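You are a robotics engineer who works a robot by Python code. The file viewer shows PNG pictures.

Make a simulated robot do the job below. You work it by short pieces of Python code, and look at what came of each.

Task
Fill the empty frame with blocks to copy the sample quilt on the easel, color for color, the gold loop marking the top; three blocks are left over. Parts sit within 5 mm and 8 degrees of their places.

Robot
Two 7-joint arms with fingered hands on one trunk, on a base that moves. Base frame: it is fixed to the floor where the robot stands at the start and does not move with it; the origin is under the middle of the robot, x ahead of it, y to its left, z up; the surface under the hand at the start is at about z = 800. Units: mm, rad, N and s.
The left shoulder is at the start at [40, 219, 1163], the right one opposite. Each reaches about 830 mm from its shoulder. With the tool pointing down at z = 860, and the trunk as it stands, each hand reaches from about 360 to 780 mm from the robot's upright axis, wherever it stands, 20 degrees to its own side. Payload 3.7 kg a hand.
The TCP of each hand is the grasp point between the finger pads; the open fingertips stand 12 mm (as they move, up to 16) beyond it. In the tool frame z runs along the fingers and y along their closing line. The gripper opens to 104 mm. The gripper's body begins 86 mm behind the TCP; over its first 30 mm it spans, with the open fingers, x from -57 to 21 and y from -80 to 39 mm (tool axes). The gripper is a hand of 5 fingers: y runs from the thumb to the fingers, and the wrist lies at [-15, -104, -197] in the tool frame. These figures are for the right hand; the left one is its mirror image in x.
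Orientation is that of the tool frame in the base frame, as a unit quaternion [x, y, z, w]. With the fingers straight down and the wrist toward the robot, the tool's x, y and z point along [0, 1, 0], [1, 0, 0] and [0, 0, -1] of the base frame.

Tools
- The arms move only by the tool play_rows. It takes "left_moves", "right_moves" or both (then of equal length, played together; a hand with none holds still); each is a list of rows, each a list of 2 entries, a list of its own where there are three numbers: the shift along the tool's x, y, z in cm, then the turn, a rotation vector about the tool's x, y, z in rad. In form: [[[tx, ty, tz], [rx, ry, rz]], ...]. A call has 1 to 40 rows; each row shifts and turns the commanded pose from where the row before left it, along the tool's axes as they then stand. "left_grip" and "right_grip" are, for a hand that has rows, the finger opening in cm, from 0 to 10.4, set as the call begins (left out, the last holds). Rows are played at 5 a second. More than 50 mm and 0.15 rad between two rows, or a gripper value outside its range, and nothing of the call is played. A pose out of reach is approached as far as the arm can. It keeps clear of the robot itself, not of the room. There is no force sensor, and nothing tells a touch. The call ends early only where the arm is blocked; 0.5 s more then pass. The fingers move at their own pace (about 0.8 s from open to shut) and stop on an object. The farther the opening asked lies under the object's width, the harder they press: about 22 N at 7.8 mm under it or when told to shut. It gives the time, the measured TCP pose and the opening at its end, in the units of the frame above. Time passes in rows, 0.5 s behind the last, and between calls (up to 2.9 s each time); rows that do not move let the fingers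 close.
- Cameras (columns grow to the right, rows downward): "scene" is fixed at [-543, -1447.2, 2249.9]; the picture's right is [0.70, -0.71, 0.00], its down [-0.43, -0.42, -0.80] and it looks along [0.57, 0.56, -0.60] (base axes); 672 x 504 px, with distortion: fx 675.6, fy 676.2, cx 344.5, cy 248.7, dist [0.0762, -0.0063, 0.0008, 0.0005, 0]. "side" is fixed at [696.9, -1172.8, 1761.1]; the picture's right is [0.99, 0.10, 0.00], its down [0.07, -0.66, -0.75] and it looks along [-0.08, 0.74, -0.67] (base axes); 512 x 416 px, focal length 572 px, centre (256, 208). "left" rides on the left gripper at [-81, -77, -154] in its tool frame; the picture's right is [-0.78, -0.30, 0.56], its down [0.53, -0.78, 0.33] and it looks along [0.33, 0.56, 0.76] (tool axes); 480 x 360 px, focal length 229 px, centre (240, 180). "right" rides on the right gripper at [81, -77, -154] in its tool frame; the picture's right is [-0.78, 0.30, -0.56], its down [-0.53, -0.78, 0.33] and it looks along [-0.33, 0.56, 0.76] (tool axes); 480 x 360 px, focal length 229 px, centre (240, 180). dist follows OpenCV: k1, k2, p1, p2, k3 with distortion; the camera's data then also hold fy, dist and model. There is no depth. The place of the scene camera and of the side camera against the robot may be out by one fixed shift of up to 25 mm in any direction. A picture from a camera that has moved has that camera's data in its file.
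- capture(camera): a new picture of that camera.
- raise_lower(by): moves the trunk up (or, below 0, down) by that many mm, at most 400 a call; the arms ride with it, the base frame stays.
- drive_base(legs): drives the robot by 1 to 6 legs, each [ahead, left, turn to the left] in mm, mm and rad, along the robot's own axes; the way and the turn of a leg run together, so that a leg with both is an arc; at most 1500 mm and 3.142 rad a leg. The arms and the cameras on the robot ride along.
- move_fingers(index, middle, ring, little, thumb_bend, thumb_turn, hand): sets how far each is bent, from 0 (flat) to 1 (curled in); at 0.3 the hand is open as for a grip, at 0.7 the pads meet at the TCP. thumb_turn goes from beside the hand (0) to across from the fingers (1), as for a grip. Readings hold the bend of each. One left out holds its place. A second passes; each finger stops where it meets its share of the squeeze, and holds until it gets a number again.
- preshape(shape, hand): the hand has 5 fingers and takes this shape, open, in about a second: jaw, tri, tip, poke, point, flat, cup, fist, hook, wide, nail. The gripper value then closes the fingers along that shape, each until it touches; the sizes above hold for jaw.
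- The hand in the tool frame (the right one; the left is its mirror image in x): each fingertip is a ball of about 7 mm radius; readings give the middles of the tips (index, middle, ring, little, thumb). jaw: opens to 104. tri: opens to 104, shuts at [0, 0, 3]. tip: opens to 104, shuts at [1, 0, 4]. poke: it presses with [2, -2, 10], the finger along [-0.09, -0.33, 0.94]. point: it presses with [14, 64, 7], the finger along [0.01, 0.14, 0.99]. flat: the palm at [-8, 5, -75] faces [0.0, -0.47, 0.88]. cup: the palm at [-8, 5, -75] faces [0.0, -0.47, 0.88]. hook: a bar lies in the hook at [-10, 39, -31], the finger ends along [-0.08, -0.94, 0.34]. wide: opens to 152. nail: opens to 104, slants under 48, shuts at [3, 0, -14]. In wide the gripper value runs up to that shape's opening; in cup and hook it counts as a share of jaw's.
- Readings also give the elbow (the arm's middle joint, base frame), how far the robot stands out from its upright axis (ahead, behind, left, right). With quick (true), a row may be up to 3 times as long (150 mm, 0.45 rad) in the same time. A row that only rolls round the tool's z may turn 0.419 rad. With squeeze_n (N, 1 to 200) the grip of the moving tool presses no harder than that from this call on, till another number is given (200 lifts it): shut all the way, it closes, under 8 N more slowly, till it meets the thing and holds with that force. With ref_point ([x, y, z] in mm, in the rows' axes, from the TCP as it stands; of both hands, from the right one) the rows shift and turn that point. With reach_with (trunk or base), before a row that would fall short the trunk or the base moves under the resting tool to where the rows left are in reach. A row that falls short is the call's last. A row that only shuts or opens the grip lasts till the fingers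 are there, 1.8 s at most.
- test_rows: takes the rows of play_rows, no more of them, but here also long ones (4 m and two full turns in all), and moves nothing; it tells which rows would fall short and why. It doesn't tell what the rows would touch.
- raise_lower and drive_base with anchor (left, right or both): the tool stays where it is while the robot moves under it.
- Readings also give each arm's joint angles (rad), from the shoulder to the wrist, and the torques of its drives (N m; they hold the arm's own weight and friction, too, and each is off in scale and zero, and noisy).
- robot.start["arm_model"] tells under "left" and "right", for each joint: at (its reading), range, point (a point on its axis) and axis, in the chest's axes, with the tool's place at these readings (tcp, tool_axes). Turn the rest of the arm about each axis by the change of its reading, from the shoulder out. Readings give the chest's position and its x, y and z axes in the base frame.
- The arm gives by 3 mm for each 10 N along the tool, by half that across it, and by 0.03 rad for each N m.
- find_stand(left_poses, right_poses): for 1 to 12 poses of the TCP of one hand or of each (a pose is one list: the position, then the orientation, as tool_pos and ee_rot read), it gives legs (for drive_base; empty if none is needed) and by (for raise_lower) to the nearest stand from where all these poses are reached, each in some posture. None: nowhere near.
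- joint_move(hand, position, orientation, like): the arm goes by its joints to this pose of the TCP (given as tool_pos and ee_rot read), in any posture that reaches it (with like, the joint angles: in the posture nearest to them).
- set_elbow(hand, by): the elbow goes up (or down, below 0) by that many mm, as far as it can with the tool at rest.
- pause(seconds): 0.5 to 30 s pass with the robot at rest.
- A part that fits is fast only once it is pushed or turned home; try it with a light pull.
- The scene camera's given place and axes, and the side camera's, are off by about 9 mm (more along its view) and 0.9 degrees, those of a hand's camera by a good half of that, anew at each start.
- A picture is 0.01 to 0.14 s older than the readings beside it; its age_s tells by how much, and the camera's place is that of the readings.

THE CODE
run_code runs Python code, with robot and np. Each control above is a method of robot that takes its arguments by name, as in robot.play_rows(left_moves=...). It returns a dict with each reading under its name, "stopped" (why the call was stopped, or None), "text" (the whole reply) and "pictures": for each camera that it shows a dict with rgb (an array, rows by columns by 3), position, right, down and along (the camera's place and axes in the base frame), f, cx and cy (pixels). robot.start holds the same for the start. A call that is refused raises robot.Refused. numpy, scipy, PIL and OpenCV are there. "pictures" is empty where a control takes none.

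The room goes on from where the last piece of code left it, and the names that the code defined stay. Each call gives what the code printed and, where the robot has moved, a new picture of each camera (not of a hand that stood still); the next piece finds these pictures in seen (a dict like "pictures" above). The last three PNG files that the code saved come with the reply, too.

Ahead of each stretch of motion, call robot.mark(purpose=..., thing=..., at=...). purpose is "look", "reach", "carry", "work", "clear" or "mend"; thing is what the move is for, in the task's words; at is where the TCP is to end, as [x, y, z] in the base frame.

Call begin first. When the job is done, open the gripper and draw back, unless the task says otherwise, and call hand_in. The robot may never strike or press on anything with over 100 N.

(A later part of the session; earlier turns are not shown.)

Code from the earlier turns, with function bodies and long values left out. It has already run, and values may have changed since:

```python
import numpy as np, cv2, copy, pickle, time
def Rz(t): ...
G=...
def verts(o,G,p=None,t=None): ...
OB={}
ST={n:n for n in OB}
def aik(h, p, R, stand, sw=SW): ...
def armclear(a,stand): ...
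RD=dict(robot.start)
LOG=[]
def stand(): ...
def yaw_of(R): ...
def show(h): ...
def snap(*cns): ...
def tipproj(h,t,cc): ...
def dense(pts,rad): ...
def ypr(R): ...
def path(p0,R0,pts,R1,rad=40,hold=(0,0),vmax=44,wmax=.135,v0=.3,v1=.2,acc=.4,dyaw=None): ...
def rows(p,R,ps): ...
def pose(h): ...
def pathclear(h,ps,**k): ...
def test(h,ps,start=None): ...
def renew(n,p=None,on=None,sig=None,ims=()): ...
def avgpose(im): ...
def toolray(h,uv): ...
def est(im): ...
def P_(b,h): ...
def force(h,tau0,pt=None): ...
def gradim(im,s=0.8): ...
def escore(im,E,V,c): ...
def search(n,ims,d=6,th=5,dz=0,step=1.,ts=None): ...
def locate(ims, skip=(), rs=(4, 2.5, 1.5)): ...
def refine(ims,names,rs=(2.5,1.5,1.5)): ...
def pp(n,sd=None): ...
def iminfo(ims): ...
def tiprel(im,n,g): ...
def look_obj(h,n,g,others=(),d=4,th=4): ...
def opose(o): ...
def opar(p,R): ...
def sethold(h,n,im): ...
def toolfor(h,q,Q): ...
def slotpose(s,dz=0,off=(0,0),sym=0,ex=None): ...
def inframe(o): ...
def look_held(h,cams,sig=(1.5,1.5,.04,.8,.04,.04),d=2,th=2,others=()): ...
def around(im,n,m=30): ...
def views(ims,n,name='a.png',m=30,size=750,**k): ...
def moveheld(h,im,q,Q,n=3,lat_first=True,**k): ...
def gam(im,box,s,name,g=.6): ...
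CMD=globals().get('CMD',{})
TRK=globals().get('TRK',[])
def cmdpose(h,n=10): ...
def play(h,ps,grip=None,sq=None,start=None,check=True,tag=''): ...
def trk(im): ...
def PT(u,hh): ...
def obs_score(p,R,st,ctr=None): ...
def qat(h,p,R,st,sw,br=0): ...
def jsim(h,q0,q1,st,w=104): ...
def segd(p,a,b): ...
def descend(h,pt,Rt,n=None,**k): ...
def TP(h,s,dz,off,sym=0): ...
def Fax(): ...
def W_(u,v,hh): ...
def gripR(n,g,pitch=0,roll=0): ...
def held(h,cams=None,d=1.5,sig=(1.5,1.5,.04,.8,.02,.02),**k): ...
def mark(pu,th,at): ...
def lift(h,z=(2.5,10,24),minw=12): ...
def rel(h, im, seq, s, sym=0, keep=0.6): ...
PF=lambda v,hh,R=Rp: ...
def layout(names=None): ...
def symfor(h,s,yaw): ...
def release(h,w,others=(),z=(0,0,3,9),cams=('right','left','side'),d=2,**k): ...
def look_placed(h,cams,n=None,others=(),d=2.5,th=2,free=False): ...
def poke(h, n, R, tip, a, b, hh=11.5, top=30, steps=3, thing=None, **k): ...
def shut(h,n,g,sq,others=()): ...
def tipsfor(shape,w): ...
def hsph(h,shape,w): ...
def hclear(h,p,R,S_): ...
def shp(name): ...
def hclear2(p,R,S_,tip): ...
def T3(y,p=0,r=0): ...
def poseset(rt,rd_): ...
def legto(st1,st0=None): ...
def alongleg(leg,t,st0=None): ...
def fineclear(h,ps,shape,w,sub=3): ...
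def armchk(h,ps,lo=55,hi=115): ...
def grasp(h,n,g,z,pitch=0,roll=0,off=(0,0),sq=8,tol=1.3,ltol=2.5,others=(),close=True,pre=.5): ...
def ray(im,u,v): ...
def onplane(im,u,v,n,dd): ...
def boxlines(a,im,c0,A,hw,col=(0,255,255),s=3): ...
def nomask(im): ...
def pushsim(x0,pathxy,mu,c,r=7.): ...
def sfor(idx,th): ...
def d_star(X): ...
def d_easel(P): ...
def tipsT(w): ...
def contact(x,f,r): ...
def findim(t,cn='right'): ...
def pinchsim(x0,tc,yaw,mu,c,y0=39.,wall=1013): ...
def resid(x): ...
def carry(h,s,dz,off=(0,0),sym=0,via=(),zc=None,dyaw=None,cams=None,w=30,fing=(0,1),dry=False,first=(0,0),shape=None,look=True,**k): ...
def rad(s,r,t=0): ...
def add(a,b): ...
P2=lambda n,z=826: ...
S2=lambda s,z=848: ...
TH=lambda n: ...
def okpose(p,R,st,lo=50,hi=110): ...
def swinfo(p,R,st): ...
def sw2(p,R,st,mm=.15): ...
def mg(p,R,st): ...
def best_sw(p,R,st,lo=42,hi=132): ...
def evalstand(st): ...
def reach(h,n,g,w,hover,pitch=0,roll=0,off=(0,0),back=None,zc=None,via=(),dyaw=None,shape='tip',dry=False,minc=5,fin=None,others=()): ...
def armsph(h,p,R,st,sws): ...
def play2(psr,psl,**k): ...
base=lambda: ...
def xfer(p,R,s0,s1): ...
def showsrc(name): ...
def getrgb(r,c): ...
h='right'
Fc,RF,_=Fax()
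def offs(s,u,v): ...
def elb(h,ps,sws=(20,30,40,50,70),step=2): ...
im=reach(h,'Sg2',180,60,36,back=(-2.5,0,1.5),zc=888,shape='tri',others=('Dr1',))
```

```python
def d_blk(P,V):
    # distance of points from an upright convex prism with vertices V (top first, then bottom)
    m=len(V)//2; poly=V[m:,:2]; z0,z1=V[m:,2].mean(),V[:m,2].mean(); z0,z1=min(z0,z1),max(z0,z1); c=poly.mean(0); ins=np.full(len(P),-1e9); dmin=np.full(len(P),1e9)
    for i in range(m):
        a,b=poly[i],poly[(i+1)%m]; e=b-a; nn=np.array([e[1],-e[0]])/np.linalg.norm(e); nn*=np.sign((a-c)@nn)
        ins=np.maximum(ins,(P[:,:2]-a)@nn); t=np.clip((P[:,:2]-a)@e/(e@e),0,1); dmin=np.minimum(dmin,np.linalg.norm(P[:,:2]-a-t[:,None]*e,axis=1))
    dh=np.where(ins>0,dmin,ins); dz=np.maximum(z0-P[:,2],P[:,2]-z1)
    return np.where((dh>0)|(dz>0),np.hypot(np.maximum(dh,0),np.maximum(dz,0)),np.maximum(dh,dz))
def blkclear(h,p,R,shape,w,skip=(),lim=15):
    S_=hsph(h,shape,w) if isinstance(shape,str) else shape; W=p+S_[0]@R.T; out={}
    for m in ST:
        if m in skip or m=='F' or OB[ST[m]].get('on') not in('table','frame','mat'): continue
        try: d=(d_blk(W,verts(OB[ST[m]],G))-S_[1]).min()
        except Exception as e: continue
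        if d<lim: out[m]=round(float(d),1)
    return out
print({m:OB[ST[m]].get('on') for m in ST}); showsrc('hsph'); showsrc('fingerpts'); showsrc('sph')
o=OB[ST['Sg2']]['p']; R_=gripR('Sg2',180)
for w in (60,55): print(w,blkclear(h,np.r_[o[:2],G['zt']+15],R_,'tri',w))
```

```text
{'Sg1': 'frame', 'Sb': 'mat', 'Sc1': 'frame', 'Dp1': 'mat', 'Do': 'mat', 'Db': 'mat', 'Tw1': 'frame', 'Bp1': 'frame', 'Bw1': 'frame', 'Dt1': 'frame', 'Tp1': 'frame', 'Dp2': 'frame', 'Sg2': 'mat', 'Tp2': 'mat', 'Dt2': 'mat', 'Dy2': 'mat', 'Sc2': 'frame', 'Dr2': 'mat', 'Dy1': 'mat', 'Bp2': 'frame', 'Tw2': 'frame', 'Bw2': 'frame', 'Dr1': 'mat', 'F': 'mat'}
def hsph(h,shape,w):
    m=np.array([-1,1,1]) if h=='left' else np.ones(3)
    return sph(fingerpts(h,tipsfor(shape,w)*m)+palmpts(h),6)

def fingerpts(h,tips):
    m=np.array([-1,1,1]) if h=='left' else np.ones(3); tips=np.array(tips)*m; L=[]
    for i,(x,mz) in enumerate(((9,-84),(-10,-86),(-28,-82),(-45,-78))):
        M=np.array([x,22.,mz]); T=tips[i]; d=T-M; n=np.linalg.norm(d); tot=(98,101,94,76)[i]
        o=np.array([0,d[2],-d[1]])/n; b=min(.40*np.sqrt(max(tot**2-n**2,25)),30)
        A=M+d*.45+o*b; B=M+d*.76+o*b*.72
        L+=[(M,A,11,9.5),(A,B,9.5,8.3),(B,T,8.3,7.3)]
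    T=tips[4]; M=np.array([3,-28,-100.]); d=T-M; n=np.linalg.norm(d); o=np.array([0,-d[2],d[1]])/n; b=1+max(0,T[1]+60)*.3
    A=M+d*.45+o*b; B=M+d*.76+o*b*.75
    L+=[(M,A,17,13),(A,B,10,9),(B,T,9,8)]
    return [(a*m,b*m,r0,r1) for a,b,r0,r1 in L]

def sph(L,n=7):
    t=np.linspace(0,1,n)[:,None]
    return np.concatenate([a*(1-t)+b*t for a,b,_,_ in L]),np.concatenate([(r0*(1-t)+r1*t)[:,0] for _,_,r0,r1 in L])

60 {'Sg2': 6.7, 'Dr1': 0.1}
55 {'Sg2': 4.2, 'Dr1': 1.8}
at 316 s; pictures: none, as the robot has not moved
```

```python
def grasp(h,n,g,z,pitch=0,roll=0,off=(0,0),sq=8,tol=1.3,ltol=2.5,others=(),close=True,pre=.5,w=None):
    o=OB[ST[n]]['p']; R=gripR(n,g,pitch,roll); c=np.r_[o[:2],G['zt']+z]+Rz(o[2]+np.radians(g))@np.r_[off,0]
    tau=np.array(RD[h+'_joint torques']); descend(h,c-pre*TRK[-1][3],R,grip=w)
    im=look_obj(h,n,g,d=1,th=1); trk(im); o=OB[ST[n]]['p']; c=np.r_[o[:2],G['zt']+z]+Rz(o[2]+np.radians(g))@np.r_[off,0]
    e=est(im)[0]-c; print('  force',force(h,tau)[0])
    el=e@Rz(o[2]+np.radians(g))
    if abs(e[2])>tol or abs(el[1])>ltol:
        p0,R0=CMD[h]; q=p0-e*.8; play(h,[(q,R0),(q,R0)]); im=look_obj(h,n,g,d=1,th=1); trk(im)
    if not close: return im
    return shut(h,n,g,sq,others)
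print(blkclear(h,np.r_[o[:2],G['zt']+15]+Rz(o[2]+np.pi)@[-.7,1.5,0],R_,'tri',54))
im=grasp(h,'Sg2',180,15,sq=6,off=(-.7,1.5),w=54,pre=.7); views([im],'Sg2','v1.png',m=50,size=800)
```

```text
{'Sg2': 3.2, 'Dr1': 3.3}
[('right', [0.36, 495.0], [0.2, -0.9, -0.4, -1.1, 0.4, 0.6])]
Sg2 xy 730.21 -135.30 th -141.91 z 0.00 tilt 0.00 -0.00  sd [0.24, 0.22, 0.69, 0.0, 0.0, 0.0]
est [ 730.05 -135.69  823.48] [38.17 -0.29 -0.26] tips (along pinch, left, up) [[33.8, 9.1, 9.6], [33.9, -8.7, 9.1], [-35.6, -0.6, 11.5]]
  est [ 730.05 -135.69  823.48] [38.17 -0.29 -0.26] track err [ 2.24  0.   -0.63] [0.02 0.39 0.17]
  force [ 0.06  0.22 -0.84]
right t 318.3 tcp [ 730.  -134.8  824.1] yaw 38.0 z-axis [-0.004, 0.002, -1.0] w 39.6 q [-0.2   2.   -0.9   1.71  0.99  0.26  0.87] elbow [503.2, -232.9, 1274.5] sw 156 chest [124.7, 119.2, 1160.2]
[[8.8, 26.8, 3.7], [-8.1, 27.1, 3.5], [-25.7, -7.3, -60.2], [-35.8, -7.5, -65.4], [0.0, -29.6, 2.5]]
[('right', [0.38, 491.0], [0.3, -0.9, -0.4, -1.1, 0.2, 0.7])]
Sg2 xy 728.88 -136.50 th -140.80 z 0.00 tilt 0.00 -0.00  sd [0.26, 0.24, 0.7, 0.0, 0.0, 0.0]
est [ 730.29 -135.72  823.71] [38.16 -0.28 -0.24] tips (along pinch, left, up) [[28.5, 8.0, 10.6], [28.5, -8.9, 10.7], [-28.0, 0.3, 12.0]]
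  in hand [ 0.2  -1.52 14.36]
at 318 s; pictures: scene, right, side, v1.png
```

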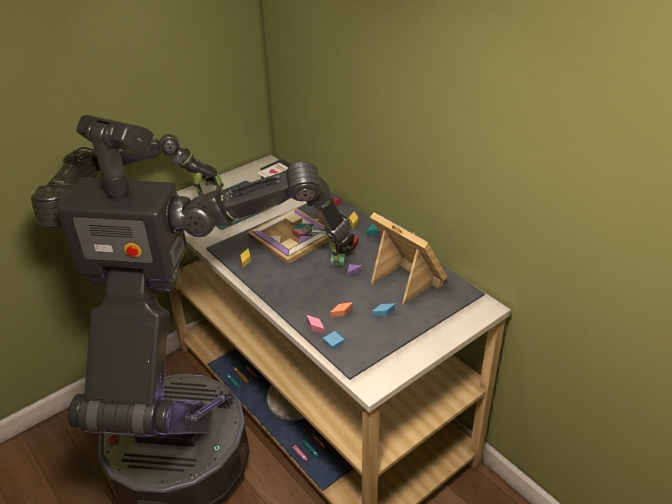

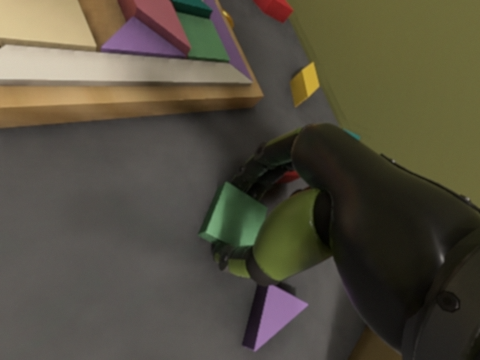

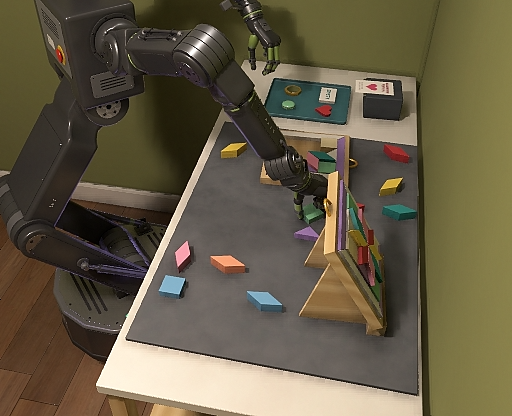

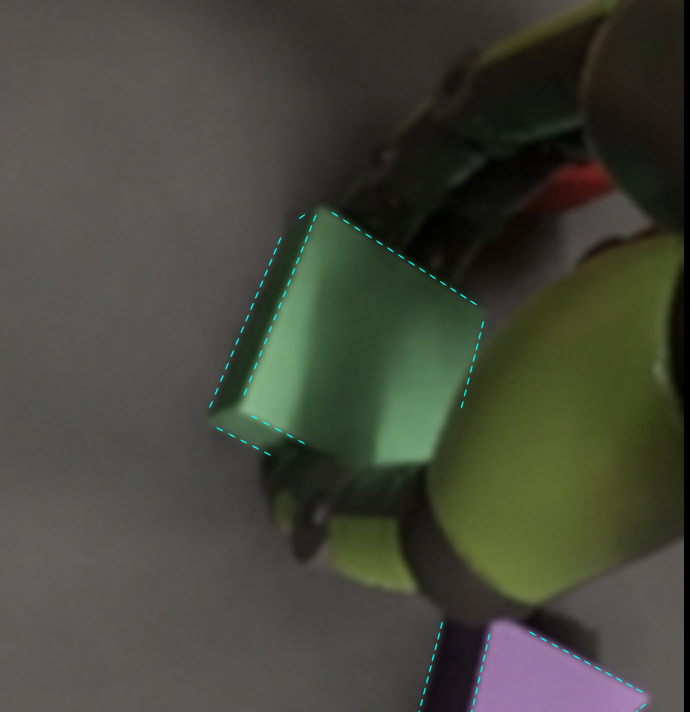

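```python
lift(h,minw=35)
sy=symfor(h,'Sbl',-1.7); print(sy)
ps=carry(h,'Sbl',22,off=offs('Sbl',-53.3,55.7),sym=sy,zc=878,dry=True); elb(h,ps,sws=(40,70,100,130,150))
new=carry(h,'Sbl',22,off=offs('Sbl',-53.3,55.7),sym=sy,zc=878)
```

```text
width 40.8 [[8.8, 26.8, 3.7], [-8.1, 27.1, 3.5]] [0.5, -30.1, 2.8]
180
rows 11 clear (array([ 59.2, 218.8]), array([0.67, 0.  ])) 130 to [660.24 139.45 860.83] [-2.76 -0.28 -0.24]
[(423, 45), (416, 51), (392, 46), (360, 37), (334, 31), (316, 27), (308, 25), (312, 26), (319, 27), (325, 24), (327, 22)]
every row is in reach
right fingertips at the last pose, as now bent (base frame): [[687.0, 147.0, 856.0], [687.0, 131.0, 856.0], [654.0, 115.0, 925.0], [652.0, 103.0, 930.0], [630.0, 141.0, 858.0]]
[ 728. -136.  854.] yaw 38 [41. 61. 61. 61. 61.] [ 377. -305. 1029.] [0.56 0.42 0.55 0.57 0.31]
[ 719. -102.  878.] yaw 35 [41. 96. 96. 96. 96.] [ 383. -306. 1036.] [0.52 0.41 0.64 0.6  0.45]
[699. -20. 878.] yaw 22 [ 25. 130. 171. 162. 144.] [ 415. -289. 1028.] [0.47 0.61 0.68 0.6  0.36]
[680.  60. 878.] yaw 7 [ 20. 127. 170. 152. 124.] [ 483. -241. 1025.] [0.28 0.51 0.65 0.49 0.19]
[663. 130. 877.] yaw -2 [ 22. 128. 155. 131. 100.] [ 539. -170. 1026.] [ 0.09  0.26  0.55  0.2  -0.01]
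[660. 139. 861.] yaw -3 [ 17. 121. 152. 128.  99.] [ 540. -162. 1019.] [ 0.13  0.28  0.55  0.11 -0.03]
rows 11 clear (array([ 59.2, 218.8]), array([0.67, 0.  ])) 130 to [660.24 139.45 860.83] [-2.76 -0.28 -0.24]
[(423, 45), (416, 51), (392, 46), (360, 37), (334, 31), (316, 27), (308, 25), (312, 26), (319, 27), (325, 24), (327, 22)]
right t 322.0 tcp [660.3 139.8 860.3] yaw -2.7 z-axis [-0.007, 0.007, -1.0] w 40.8 q [ 0.63  1.03 -0.82  2.16  0.5  -1.72  1.55] elbow [541.6, -162.7, 1025.6] sw 72 chest [125.1, 120.1, 1159.2]
[[9.1, 25.5, 4.1], [-8.1, 27.1, 3.5], [-24.6, -4.9, -65.2], [-37.4, -6.3, -70.7], [0.5, -30.1, 2.8]]
[('right', [0.37, 286.0], [1.7, -0.4, -0.1, 1.1, -0.1, -1.1]), ('left', [0.22, 428.0], [0.3, 0.4, 0.4, 0.2, 1.1, -1.4]), ('side', [0.21, 386.0], [0.0, 0.0, 0.0, 0.0, 0.0, 0.0])]
Sg2 xy 659.20 139.49 th 177.72 z 846.11 tilt 0.64 0.78  sd [0.44, 0.39, 0.79, 0.51, 0.74, 0.82]
  vs predicted [-1.14 -0.27 -0.63  0.36  0.52  0.54]
  est [661.99 139.35 860.17] [-2.69 -0.53 -0.36] track err [ 1.75 -0.09 -0.66] [0.14 0.25 0.08]
  in hand [-0.08 -2.66 14.08]
  bottom [[-75.8, 32.8, 21.7], [-30.1, 32.4, 21.1], [-29.7, 78.0, 21.5], [-75.4, 78.5, 22.2]]
at 322 s; pictures: scene, right, side, v1.png
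```

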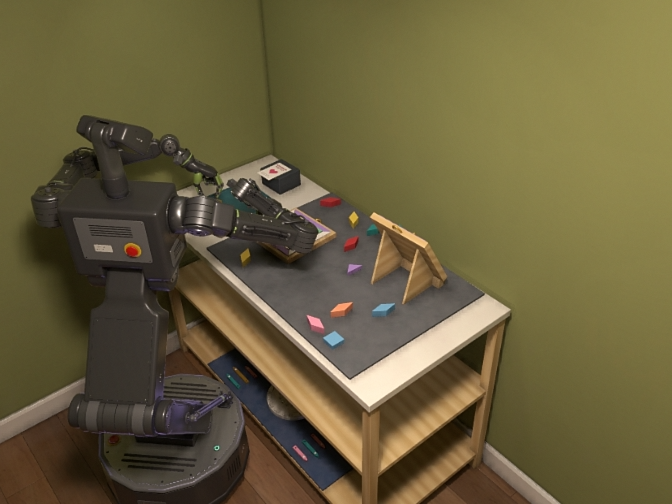

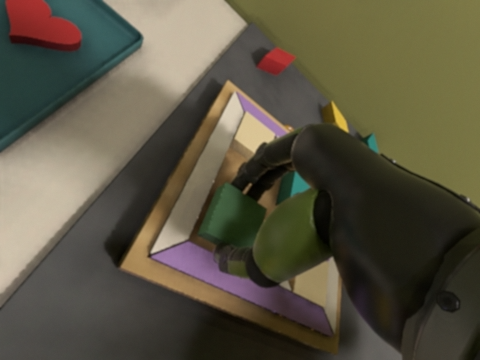

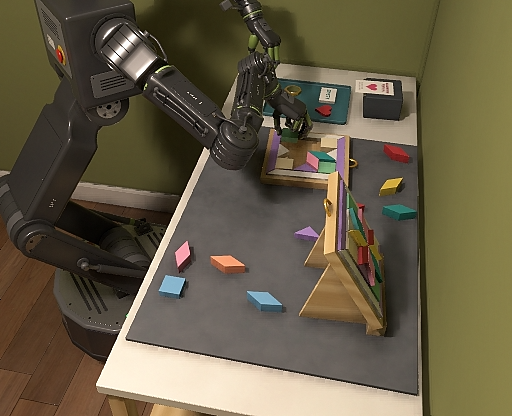

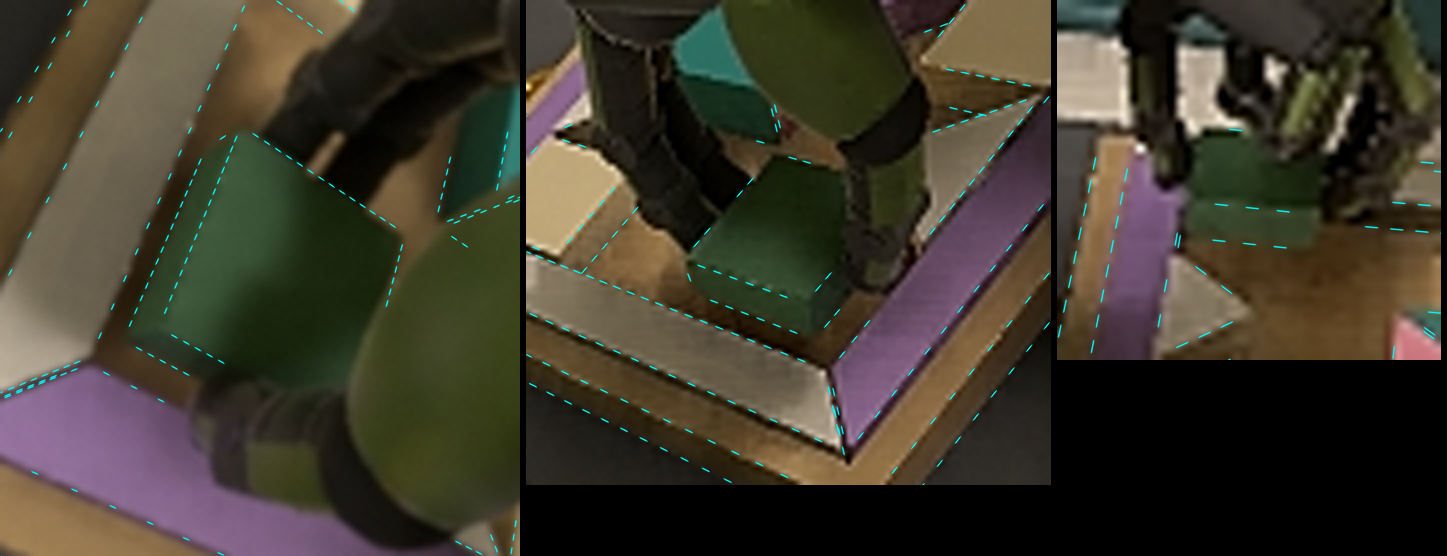

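```python
ps=rel(h,new[0],[(16,offs('Sbl',-53.3,55.6)),(10.5,offs('Sbl',-53.8,55.8)),(8.5,offs('Sbl',-55.3,56.4)),(8.2,offs('Sbl',-56.2,56.6))],'Sbl',sy,keep=.6)
tau=np.array(RD[h+'_joint torques']); play(h,ps); show(h); print(force(h,tau)[0])
new=held(h,d=1.2)
```

```text
right t 322.9 tcp [660.  140.7 847. ] yaw -2.1 z-axis [0.003, -0.006, -1.0] w 40.8 q [ 0.61  1.02 -0.84  2.15  0.46 -1.71  1.55] elbow [542.7, -160.5, 1021.1] sw 72 chest [124.9, 120.2, 1159.2]
[ 0.02 -0.65  3.2 ]
[('right', [0.36, 265.0], [1.4, 0.2, -1.4, 0.3, 1.5, 0.7]), ('left', [0.24, 399.0], [0.2, 0.6, 0.2, -0.4, 0.4, -1.3]), ('side', [0.21, 383.0], [0.0, 0.0, 0.0, 0.0, 0.0, 0.0])]
Sg2 xy 658.12 139.98 th 178.25 z 832.46 tilt 0.24 -0.13  sd [0.47, 0.46, 0.76, 0.56, 0.8, 0.79]
  vs predicted [-0.61 -0.88  0.    0.91  0.32 -0.24]
  est [661.4  140.87 845.6 ] [-2.16  0.16  0.32] track err [ 4.06  0.   -1.58] [0.07 0.37 0.05]
  in hand [-0.94 -3.27 13.14]
  bottom [[-76.7, 33.1, 7.8], [-31.0, 33.0, 7.9], [-31.0, 78.7, 8.1], [-76.7, 78.7, 8.0]]
at 323 s; pictures: scene, right, side, v1.png
```

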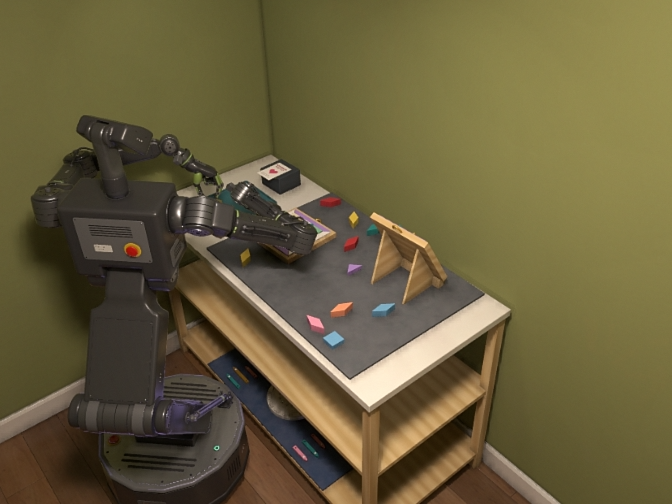

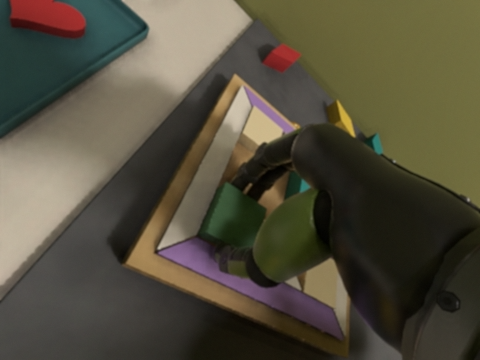

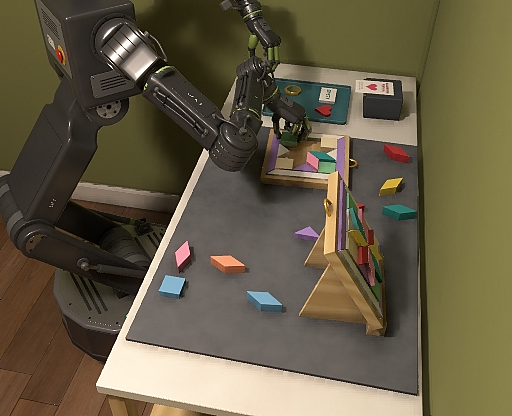

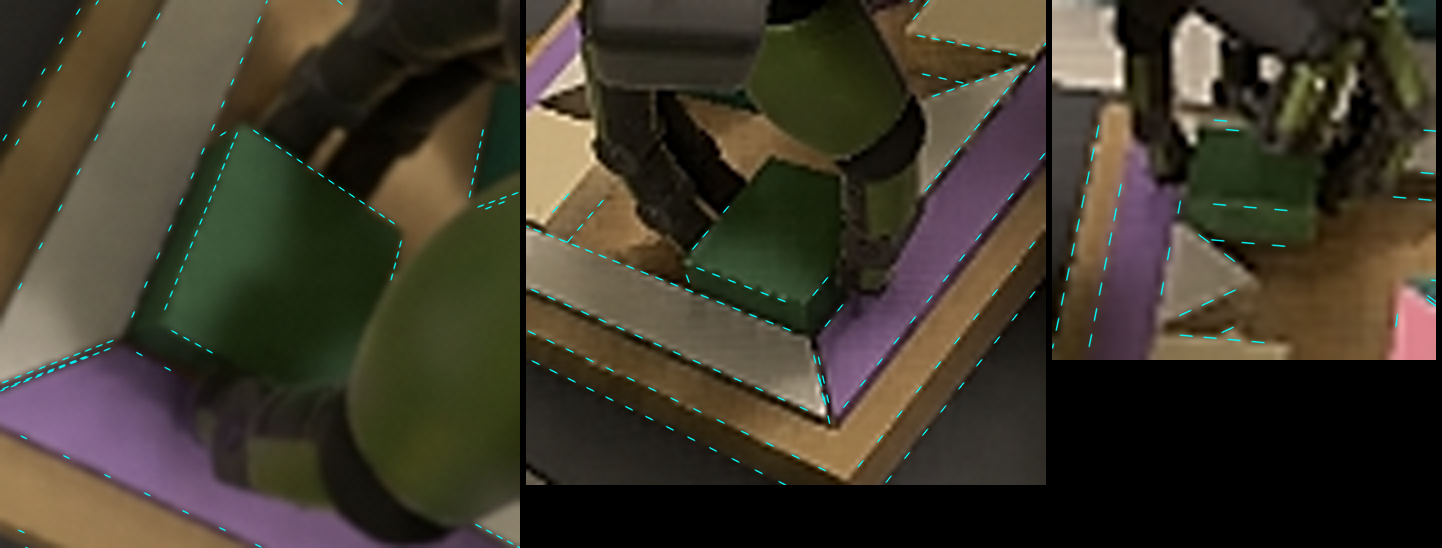

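```python
new=release(h,54,others=('Tw2',),z=(0.5,0.5,2,5))
ft=np.array(RD['right_fingertips']); print(ft, ((est(new[0])[0]+ft@est(new[0])[1].T-Fc)@RF).round(1))
```

```text
right t 324.8 tcp [658.1 140.7 852.2] yaw -2.1 z-axis [0.003, -0.006, -1.0] w 56.3 q [ 0.61  1.02 -0.84  2.16  0.46 -1.72  1.55] elbow [541.7, -160.6, 1020.2] sw 72 chest [125.0, 120.3, 1159.2]
[('right', [0.34, 251.0], [1.2, 0.6, -1.3, 0.8, 0.5, -1.1]), ('left', [0.23, 399.0], [0.2, 0.5, 0.3, -0.1, 0.7, -1.3]), ('side', [0.21, 383.0], [0.0, 0.0, 0.0, 0.0, 0.0, 0.0])]
Sg2 xy 656.91 140.87 th 178.19 z -0.00 tilt 0.00 0.00  sd [0.27, 0.24, 0.77, 0.0, 0.0, 0.0]
Sg2 [[-77.9, 33.9], [-32.3, 33.9], [-32.2, 79.5], [-77.9, 79.6]]
Tw2 [[-79.7, -31.0], [-47.7, 1.1], [-79.7, 33.0]]
  est [659.3  141.29 850.89] [-2.08  0.15  0.33] track err [ 1.95  0.42 -1.29] [0.05 0.38 0.13]
[[  8.9  33.8   3.7]
 [ -8.9  34.1   3.7]
 [-24.6  -7.1 -55. ]
 [-37.1  -7.9 -62.3]
 [  0.5 -35.8   4.4]] [[-18.9  65.9  22.7]
 [-18.7  48.1  22.8]
 [-60.1  33.   81.5]
 [-61.   20.5  88.9]
 [-88.5  57.9  21.9]]
at 325 s; pictures: scene, right, side, v1.png
```

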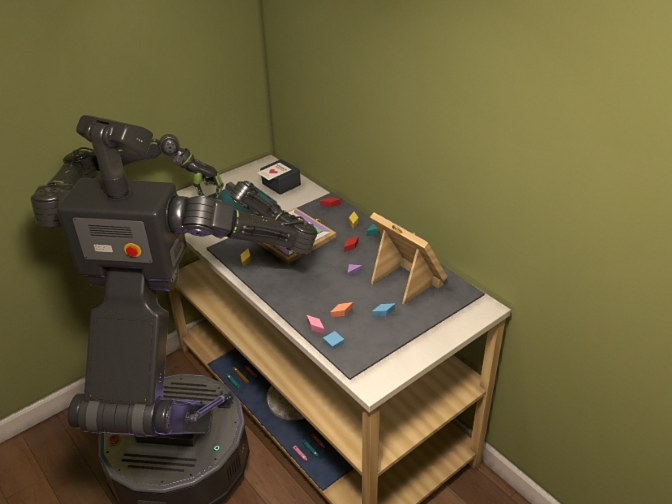

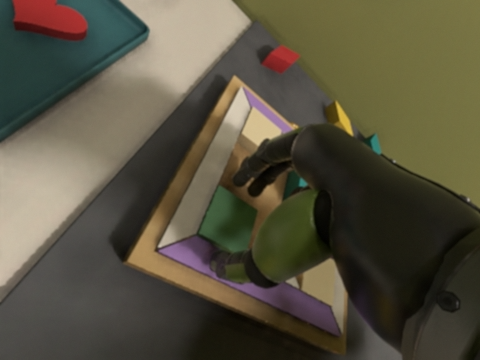

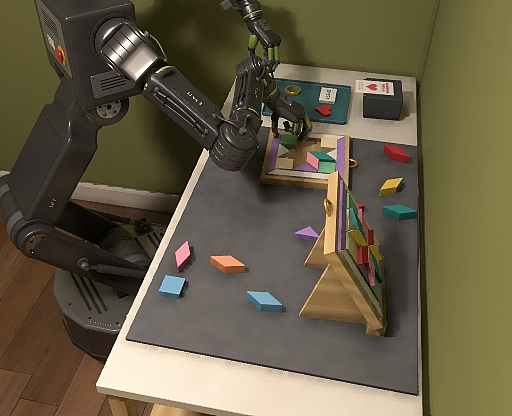

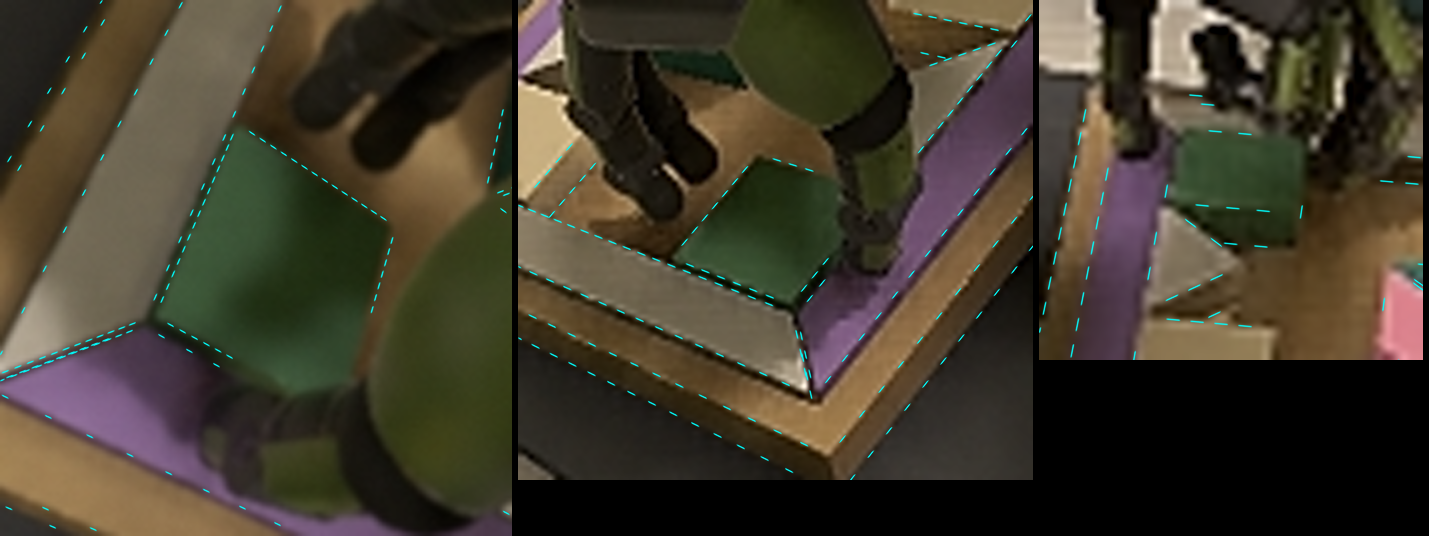

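```python
R_=T3(-1.7,-9,0); tip_=ft[:2].mean(0)
poke(h,'Sg2',R_,tip_,(-23.5,55.5),(-31.2,56.5),hh=11.8,top=23)
new=look_placed(h,('right','left','side'),n='Sg2',d=1.5,th=3); trk(new[0]); views(new,'Sg2','v1.png',size=580)
ft=np.array(RD['right_fingertips']); print(((est(new[0])[0]+ft@est(new[0])[1].T-Fc)@RF).round(1)[[0,1,4]])
```

```text
right t 326.8 tcp [650.5 140.5 845. ] yaw -1.9 z-axis [-0.156, 0.007, -0.988] w 56.5 q [ 0.62  1.02 -0.78  2.1   0.65 -1.69  1.49] elbow [544.4, -161.5, 1020.7] sw 70 chest [125.6, 120.1, 1159.2]
  force [ 2.49 -1.15  0.53]
[('right', [0.41, 338.0], [0.6, -0.8, -0.8, -0.1, -0.2, -0.1]), ('left', [0.22, 401.0], [0.3, 0.5, 0.4, 0.4, 1.1, -1.2]), ('side', [0.21, 380.0], [0.0, 0.0, 0.0, 0.0, 0.0, 0.0])]
Sg2 xy 655.59 140.95 th 178.33 z -0.00 tilt 0.00 0.00  sd [0.21, 0.22, 0.69, 0.0, 0.0, 0.0]
Sg2 [[-79.2, 33.9], [-33.6, 34.0], [-33.6, 79.6], [-79.3, 79.6]]
  est [651.12 139.7  844.19] [-1.84 -9.13  0.01] track err [ 3.28 -1.19 -1.06] [-0.    0.13 -0.14]
[[-26.5  65.2  10.3]
 [-26.1  45.9   9.3]
 [-97.2  55.3  21.7]]
at 327 s; pictures: scene, right, side, v1.png
```

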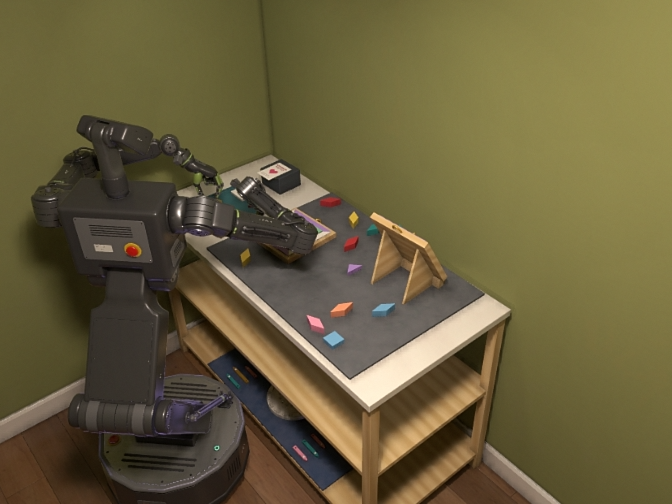

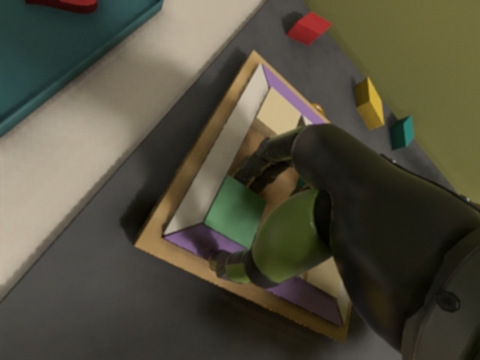

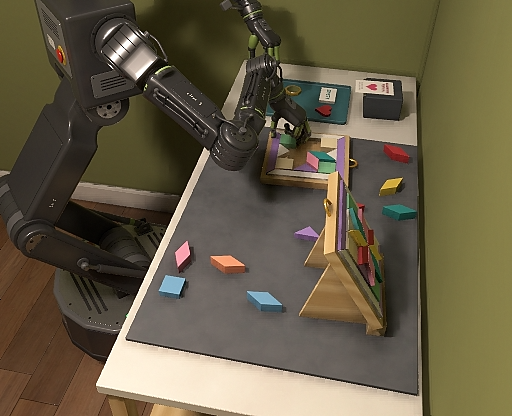

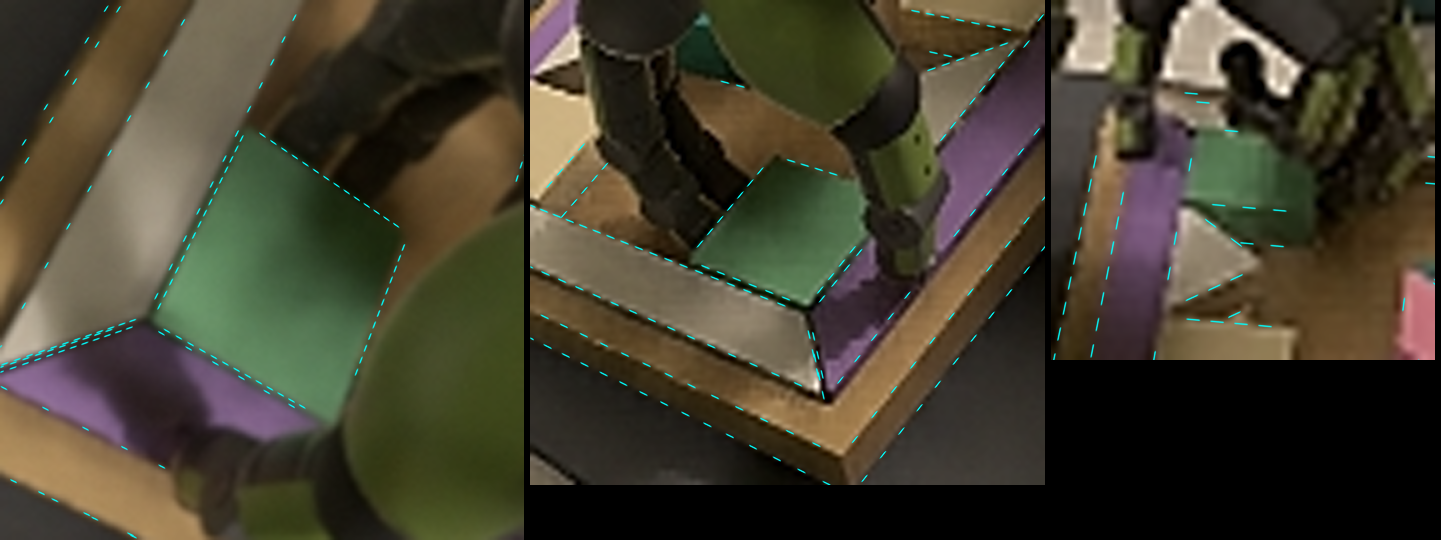

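```python
ps=reach(h,'Tp2',-90,46,36,pitch=1,roll=.3,off=(-5,-.5),back=(2.5,0,1.5),zc=888,shape='tri',dry=True); elb(h,ps,sws=(40,70,100,120,140))
o=OB[ST['Tp2']]['p']; print(verts(OB[ST['Tp2']],G).round(1))
R_=gripR('Tp2',-90,1,.3); c_=np.r_[o[:2],G['zt']+15]+Rz(o[2]-np.pi/2)@[-5,-.5,0]
for w in (42,46,50): print(w,blkclear(h,c_,R_,'tri',w))
print([ (l[0],l[1]['right_width']) for l in LOG if 'right_width' in l[1] and 80<l[1]['clock']<180][::3])
```

```text
rows 17 clear (array([ 39.8, 157. ]), array([17.  , 15.67]))
[(342, 26), (336, 34), (327, 38), (322, 37), (321, 36), (323, 36), (327, 37), (334, 38), (343, 39), (354, 42), (368, 44), (383, 48), (402, 53), (424, 60), (447, 60), (455, 54), (457, 52), (462, 45)]
every row is in reach
right fingertips at the last pose, as now bent (base frame): [[729.0, -242.0, 842.0], [711.0, -241.0, 842.0], [701.0, -196.0, 901.0], [689.0, -193.0, 908.0], [729.0, -172.0, 842.0]]
[650. 141. 851.] yaw -2 [ 21. 124. 152. 140. 116.] [ 544. -161. 1022.] [0.08 0.3  0.63 0.09 0.13]
[656. 113. 888.] yaw -7 [ 33. 140. 158. 145. 120.] [ 543. -177. 1038.] [-0.04  0.21  0.57  0.22  0.17]
[670.  50. 888.] yaw -22 [ 31. 139. 166. 155. 130.] [ 518. -212. 1037.] [-0.09  0.14  0.49  0.38  0.26]
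[681.  -1. 888.] yaw -37 [ 31. 138. 169. 159. 136.] [ 502. -230. 1036.] [-0.15  0.06  0.41  0.51  0.31]
[691. -48. 888.] yaw -52 [ 34. 139. 171. 162. 141.] [ 491. -241. 1037.] [-0.2  -0.01  0.34  0.61  0.36]
[701. -96. 888.] yaw -67 [ 40. 141. 171. 164. 146.] [ 484. -249. 1039.] [-0.25 -0.07  0.19  0.54  0.4 ]
[ 713. -149.  888.] yaw -82 [ 49. 145. 156. 166. 151.] [ 480. -255. 1043.] [-0.27 -0.12  0.22  0.48  0.46]
[ 725. -206.  871.] yaw -96 [ 56. 109. 109. 116. 121.] [ 476. -257. 1040.] [-0.22 -0.09  0.21  0.45  0.47]
[ 725. -207.  845.] yaw -97 [ 48. 107. 102. 108. 114.] [ 475. -251. 1029.] [-0.17 -0.05  0.23  0.47  0.43]
[[ 755.3 -226.9  825.1]
 [ 727.7 -191.   825.1]
 [ 691.9 -218.5  825.1]
 [ 755.3 -226.9  809.4]
 [ 727.7 -191.   809.4]
 [ 691.9 -218.5  809.4]]
42 {'Tp2': 4.1}
46 {'Tp2': 6.1}
50 {'Tp2': 8.1}
[('', 28.5), ('', 42.4), ('', 41.0), ('', 60.3), ('', 40.7), ('', 54.6), ('', 28.8), ('', 28.6), ('', 44.4), ('', 21.4), ('', 20.4), ('', 43.1), ('', 42.3), ('', 22.3)]
at 327 s; pictures: scene, side
```

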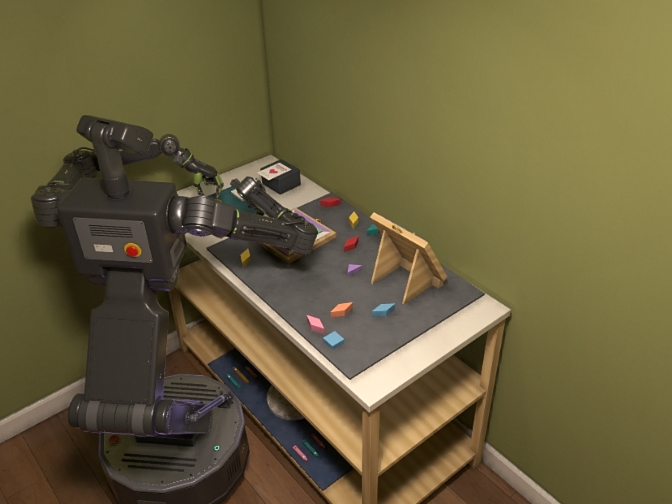

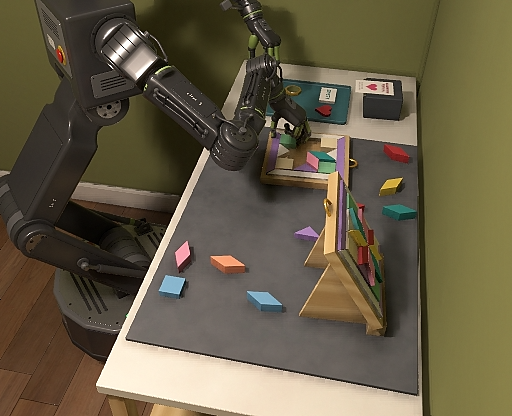

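```python
im=reach(h,'Tp2',-90,54,36,pitch=1,roll=.3,off=(-5,-.5),back=(3,0,1.5),zc=888,shape='tri'); views([im],'Tp2','v1.png',m=70,size=900)
```

```text
rows 17 clear (array([ 38.5, 157. ]), array([17.33, 15.67]))
[(342, 26), (337, 34), (327, 39), (322, 37), (321, 36), (323, 36), (328, 37), (334, 38), (343, 39), (354, 42), (368, 45), (383, 48), (402, 53), (424, 60), (447, 60), (455, 54), (457, 52), (462, 45)]
right t 330.6 tcp [ 726.2 -207.6  843.7] yaw -97.4 z-axis [-0.011, -0.013, -1.0] w 54.3 q [ 0.32  1.55 -0.68  1.6   1.11 -1.73  2.46] elbow [503.5, -261.3, 1146.4] sw 106 chest [124.3, 117.9, 1157.3]
[[8.3, 34.3, 3.9], [-8.7, 34.4, 3.9], [-24.6, -7.1, -55.0], [-37.1, -7.9, -62.3], [-0.2, -36.2, 3.8]]
[('right', [0.24, 93.0], [-0.2, -0.2, 0.3, -0.1, -0.1, -0.1])]
Tp2 xy 724.39 -210.82 th -7.65 z 0.00 tilt 0.00 0.00  sd [0.85, 0.51, 0.7, 0.0, 0.0, 0.0]
est [ 726.04 -207.78  843.97] [-97.44   0.95   0.42] tips (along pinch, left, up) [[31.1, 9.6, 31.2], [31.3, -7.4, 31.3], [-39.4, 0.9, 30.2]]
  moved [-0.56  1.31 -0.19]
  est [ 726.04 -207.78  843.97] [-97.44   0.95   0.42] track err [ 0.92 -0.67 -1.4 ] [0.07 0.11 0.02]
at 331 s; pictures: scene, right, side, v1.png
```

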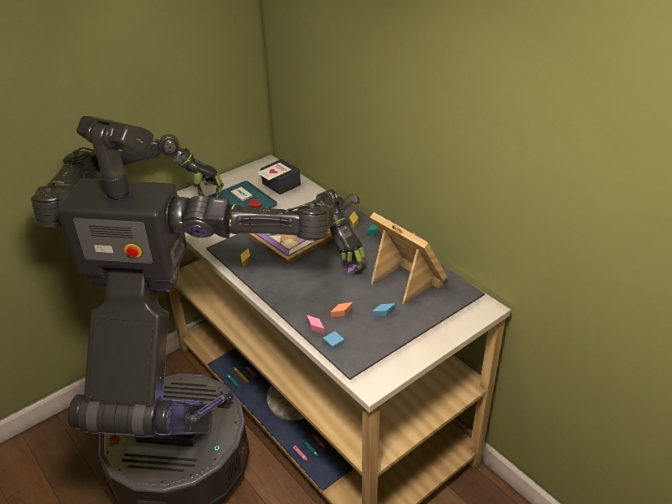

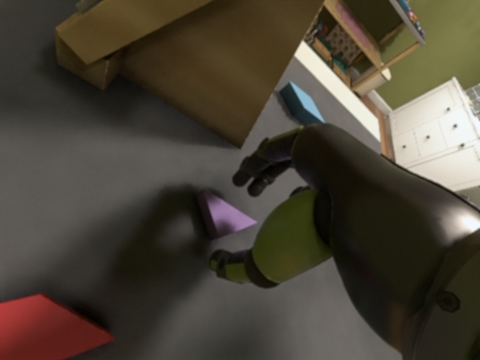

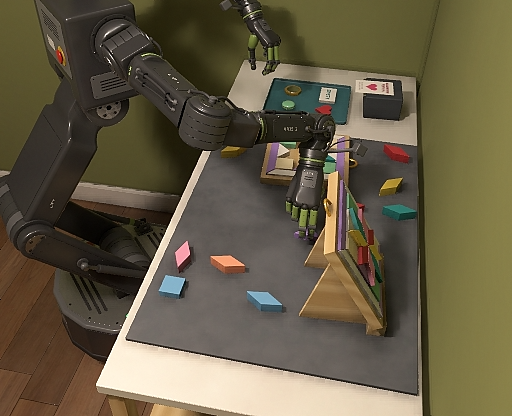

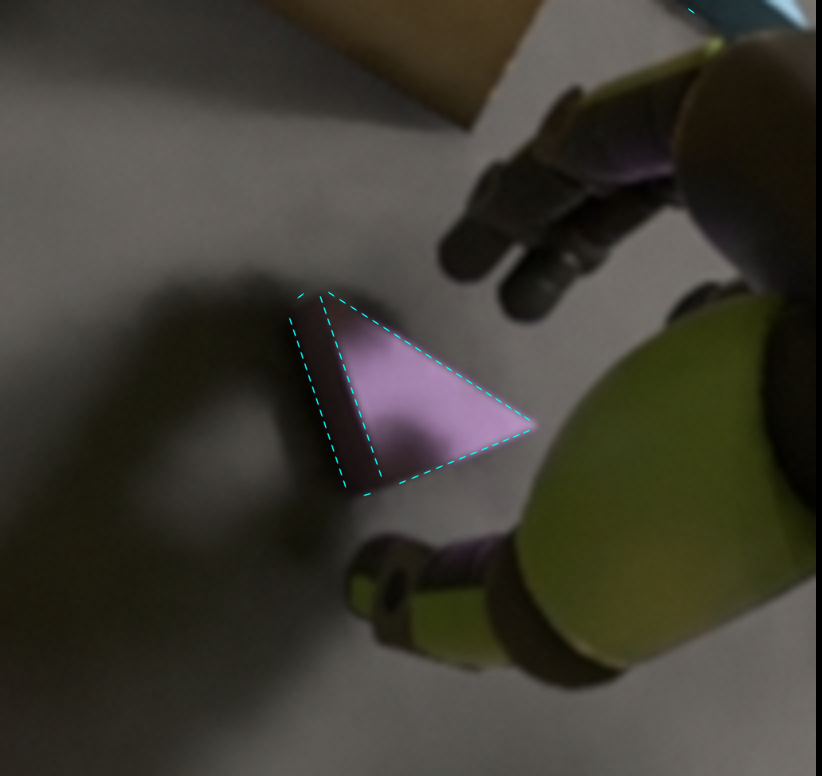

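```python
im=grasp(h,'Tp2',-90,15,pitch=1,roll=.3,off=(-5,-.5),sq=6,ltol=1.4,w=44,pre=.7); views([im],'Tp2','v1.png',m=50,size=800)
```

```text
[('right', [0.4, 103.0], [-0.0, -0.4, 0.2, -0.2, 0.0, 0.0])]
Tp2 xy 725.64 -210.49 th -7.57 z 0.00 tilt 0.00 0.00  sd [0.86, 0.51, 0.8, 0.0, 0.0, 0.0]
est [ 724.87 -205.31  824.25] [-97.4    0.94   0.46] tips (along pinch, left, up) [[24.0, 7.5, 12.1], [23.5, -10.4, 10.6], [-35.4, -0.9, 10.8]]
  est [ 724.87 -205.31  824.25] [-97.4    0.94   0.46] track err [ 0.95  0.01 -1.1 ] [0.08 0.15 0.26]
  force [ 0.49 -0.43 -0.86]
right t 333.3 tcp [ 725.  -204.7  824.2] yaw -97.3 z-axis [-0.007, -0.016, -1.0] w 20.6 q [ 0.3   1.52 -0.69  1.58  1.09 -1.7   2.47] elbow [504.0, -259.7, 1135.9] sw 106 chest [124.4, 117.9, 1157.3]
[[7.6, 15.4, 3.8], [-8.7, 15.3, 3.0], [-24.6, -7.1, -59.9], [-35.7, -7.3, -66.5], [-0.4, -15.5, 1.1]]
[('right', [0.4, 69.0], [-0.0, -0.4, 0.3, -0.2, 0.1, 0.1])]
Tp2 xy 731.53 -207.46 th -16.87 z 0.00 tilt 0.00 0.00  sd [1.06, 1.1, 2.0, 0.0, 0.0, 0.0]
est [ 724.99 -205.12  824.49] [-97.39   0.93   0.45] tips (along pinch, left, up) [[13.7, 3.1, 11.5], [16.2, -13.0, 12.4], [-15.5, -9.9, 13.8]]
  in hand [ 6.9   1.23 15.1 ]
at 333 s; pictures: scene, right, side, v1.png
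```

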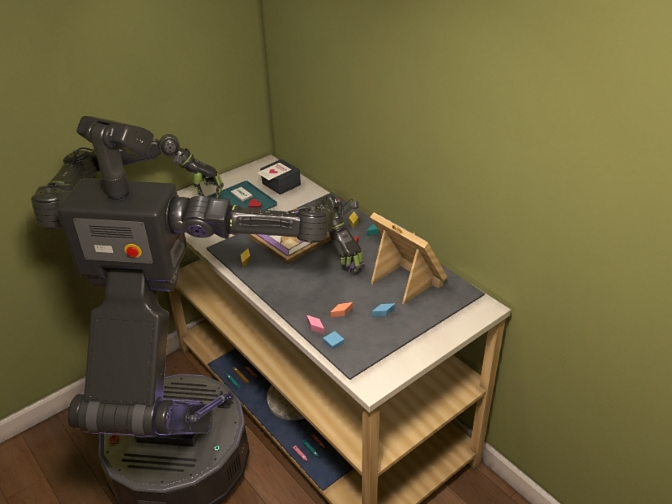

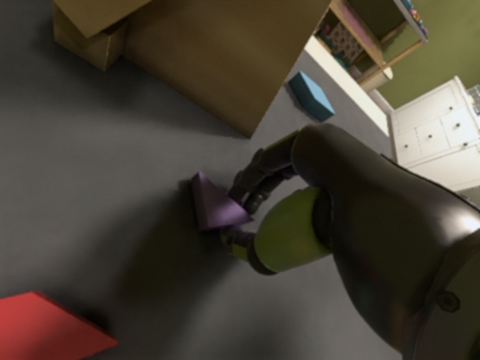

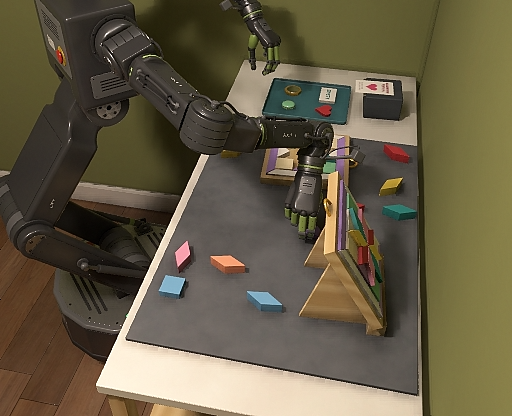

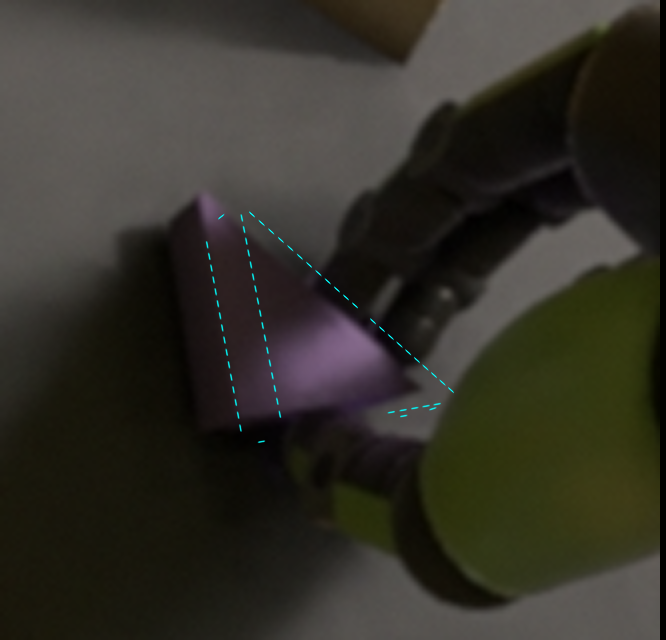

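```python
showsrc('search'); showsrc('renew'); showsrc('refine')
im=snap('right')[0]; gam(im,(160,140,290,270),7,'v1.png',.5)
```

```text
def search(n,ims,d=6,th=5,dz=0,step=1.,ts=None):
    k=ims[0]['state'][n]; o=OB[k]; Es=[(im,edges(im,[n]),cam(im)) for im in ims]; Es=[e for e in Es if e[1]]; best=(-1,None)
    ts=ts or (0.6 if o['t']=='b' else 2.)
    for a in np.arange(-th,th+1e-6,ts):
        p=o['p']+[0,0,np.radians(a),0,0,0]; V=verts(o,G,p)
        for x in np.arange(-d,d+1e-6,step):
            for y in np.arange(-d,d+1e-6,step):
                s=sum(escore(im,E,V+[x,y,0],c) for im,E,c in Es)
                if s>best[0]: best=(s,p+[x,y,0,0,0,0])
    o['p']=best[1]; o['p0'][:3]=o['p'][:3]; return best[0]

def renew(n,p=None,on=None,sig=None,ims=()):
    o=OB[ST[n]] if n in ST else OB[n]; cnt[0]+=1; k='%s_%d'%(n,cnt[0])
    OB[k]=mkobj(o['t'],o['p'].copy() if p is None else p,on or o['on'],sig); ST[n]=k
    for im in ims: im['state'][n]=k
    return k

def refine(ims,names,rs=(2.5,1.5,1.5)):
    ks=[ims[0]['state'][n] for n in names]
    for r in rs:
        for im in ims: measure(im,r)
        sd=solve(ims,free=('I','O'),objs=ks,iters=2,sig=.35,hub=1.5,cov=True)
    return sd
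at 333 s; pictures: v1.png
```

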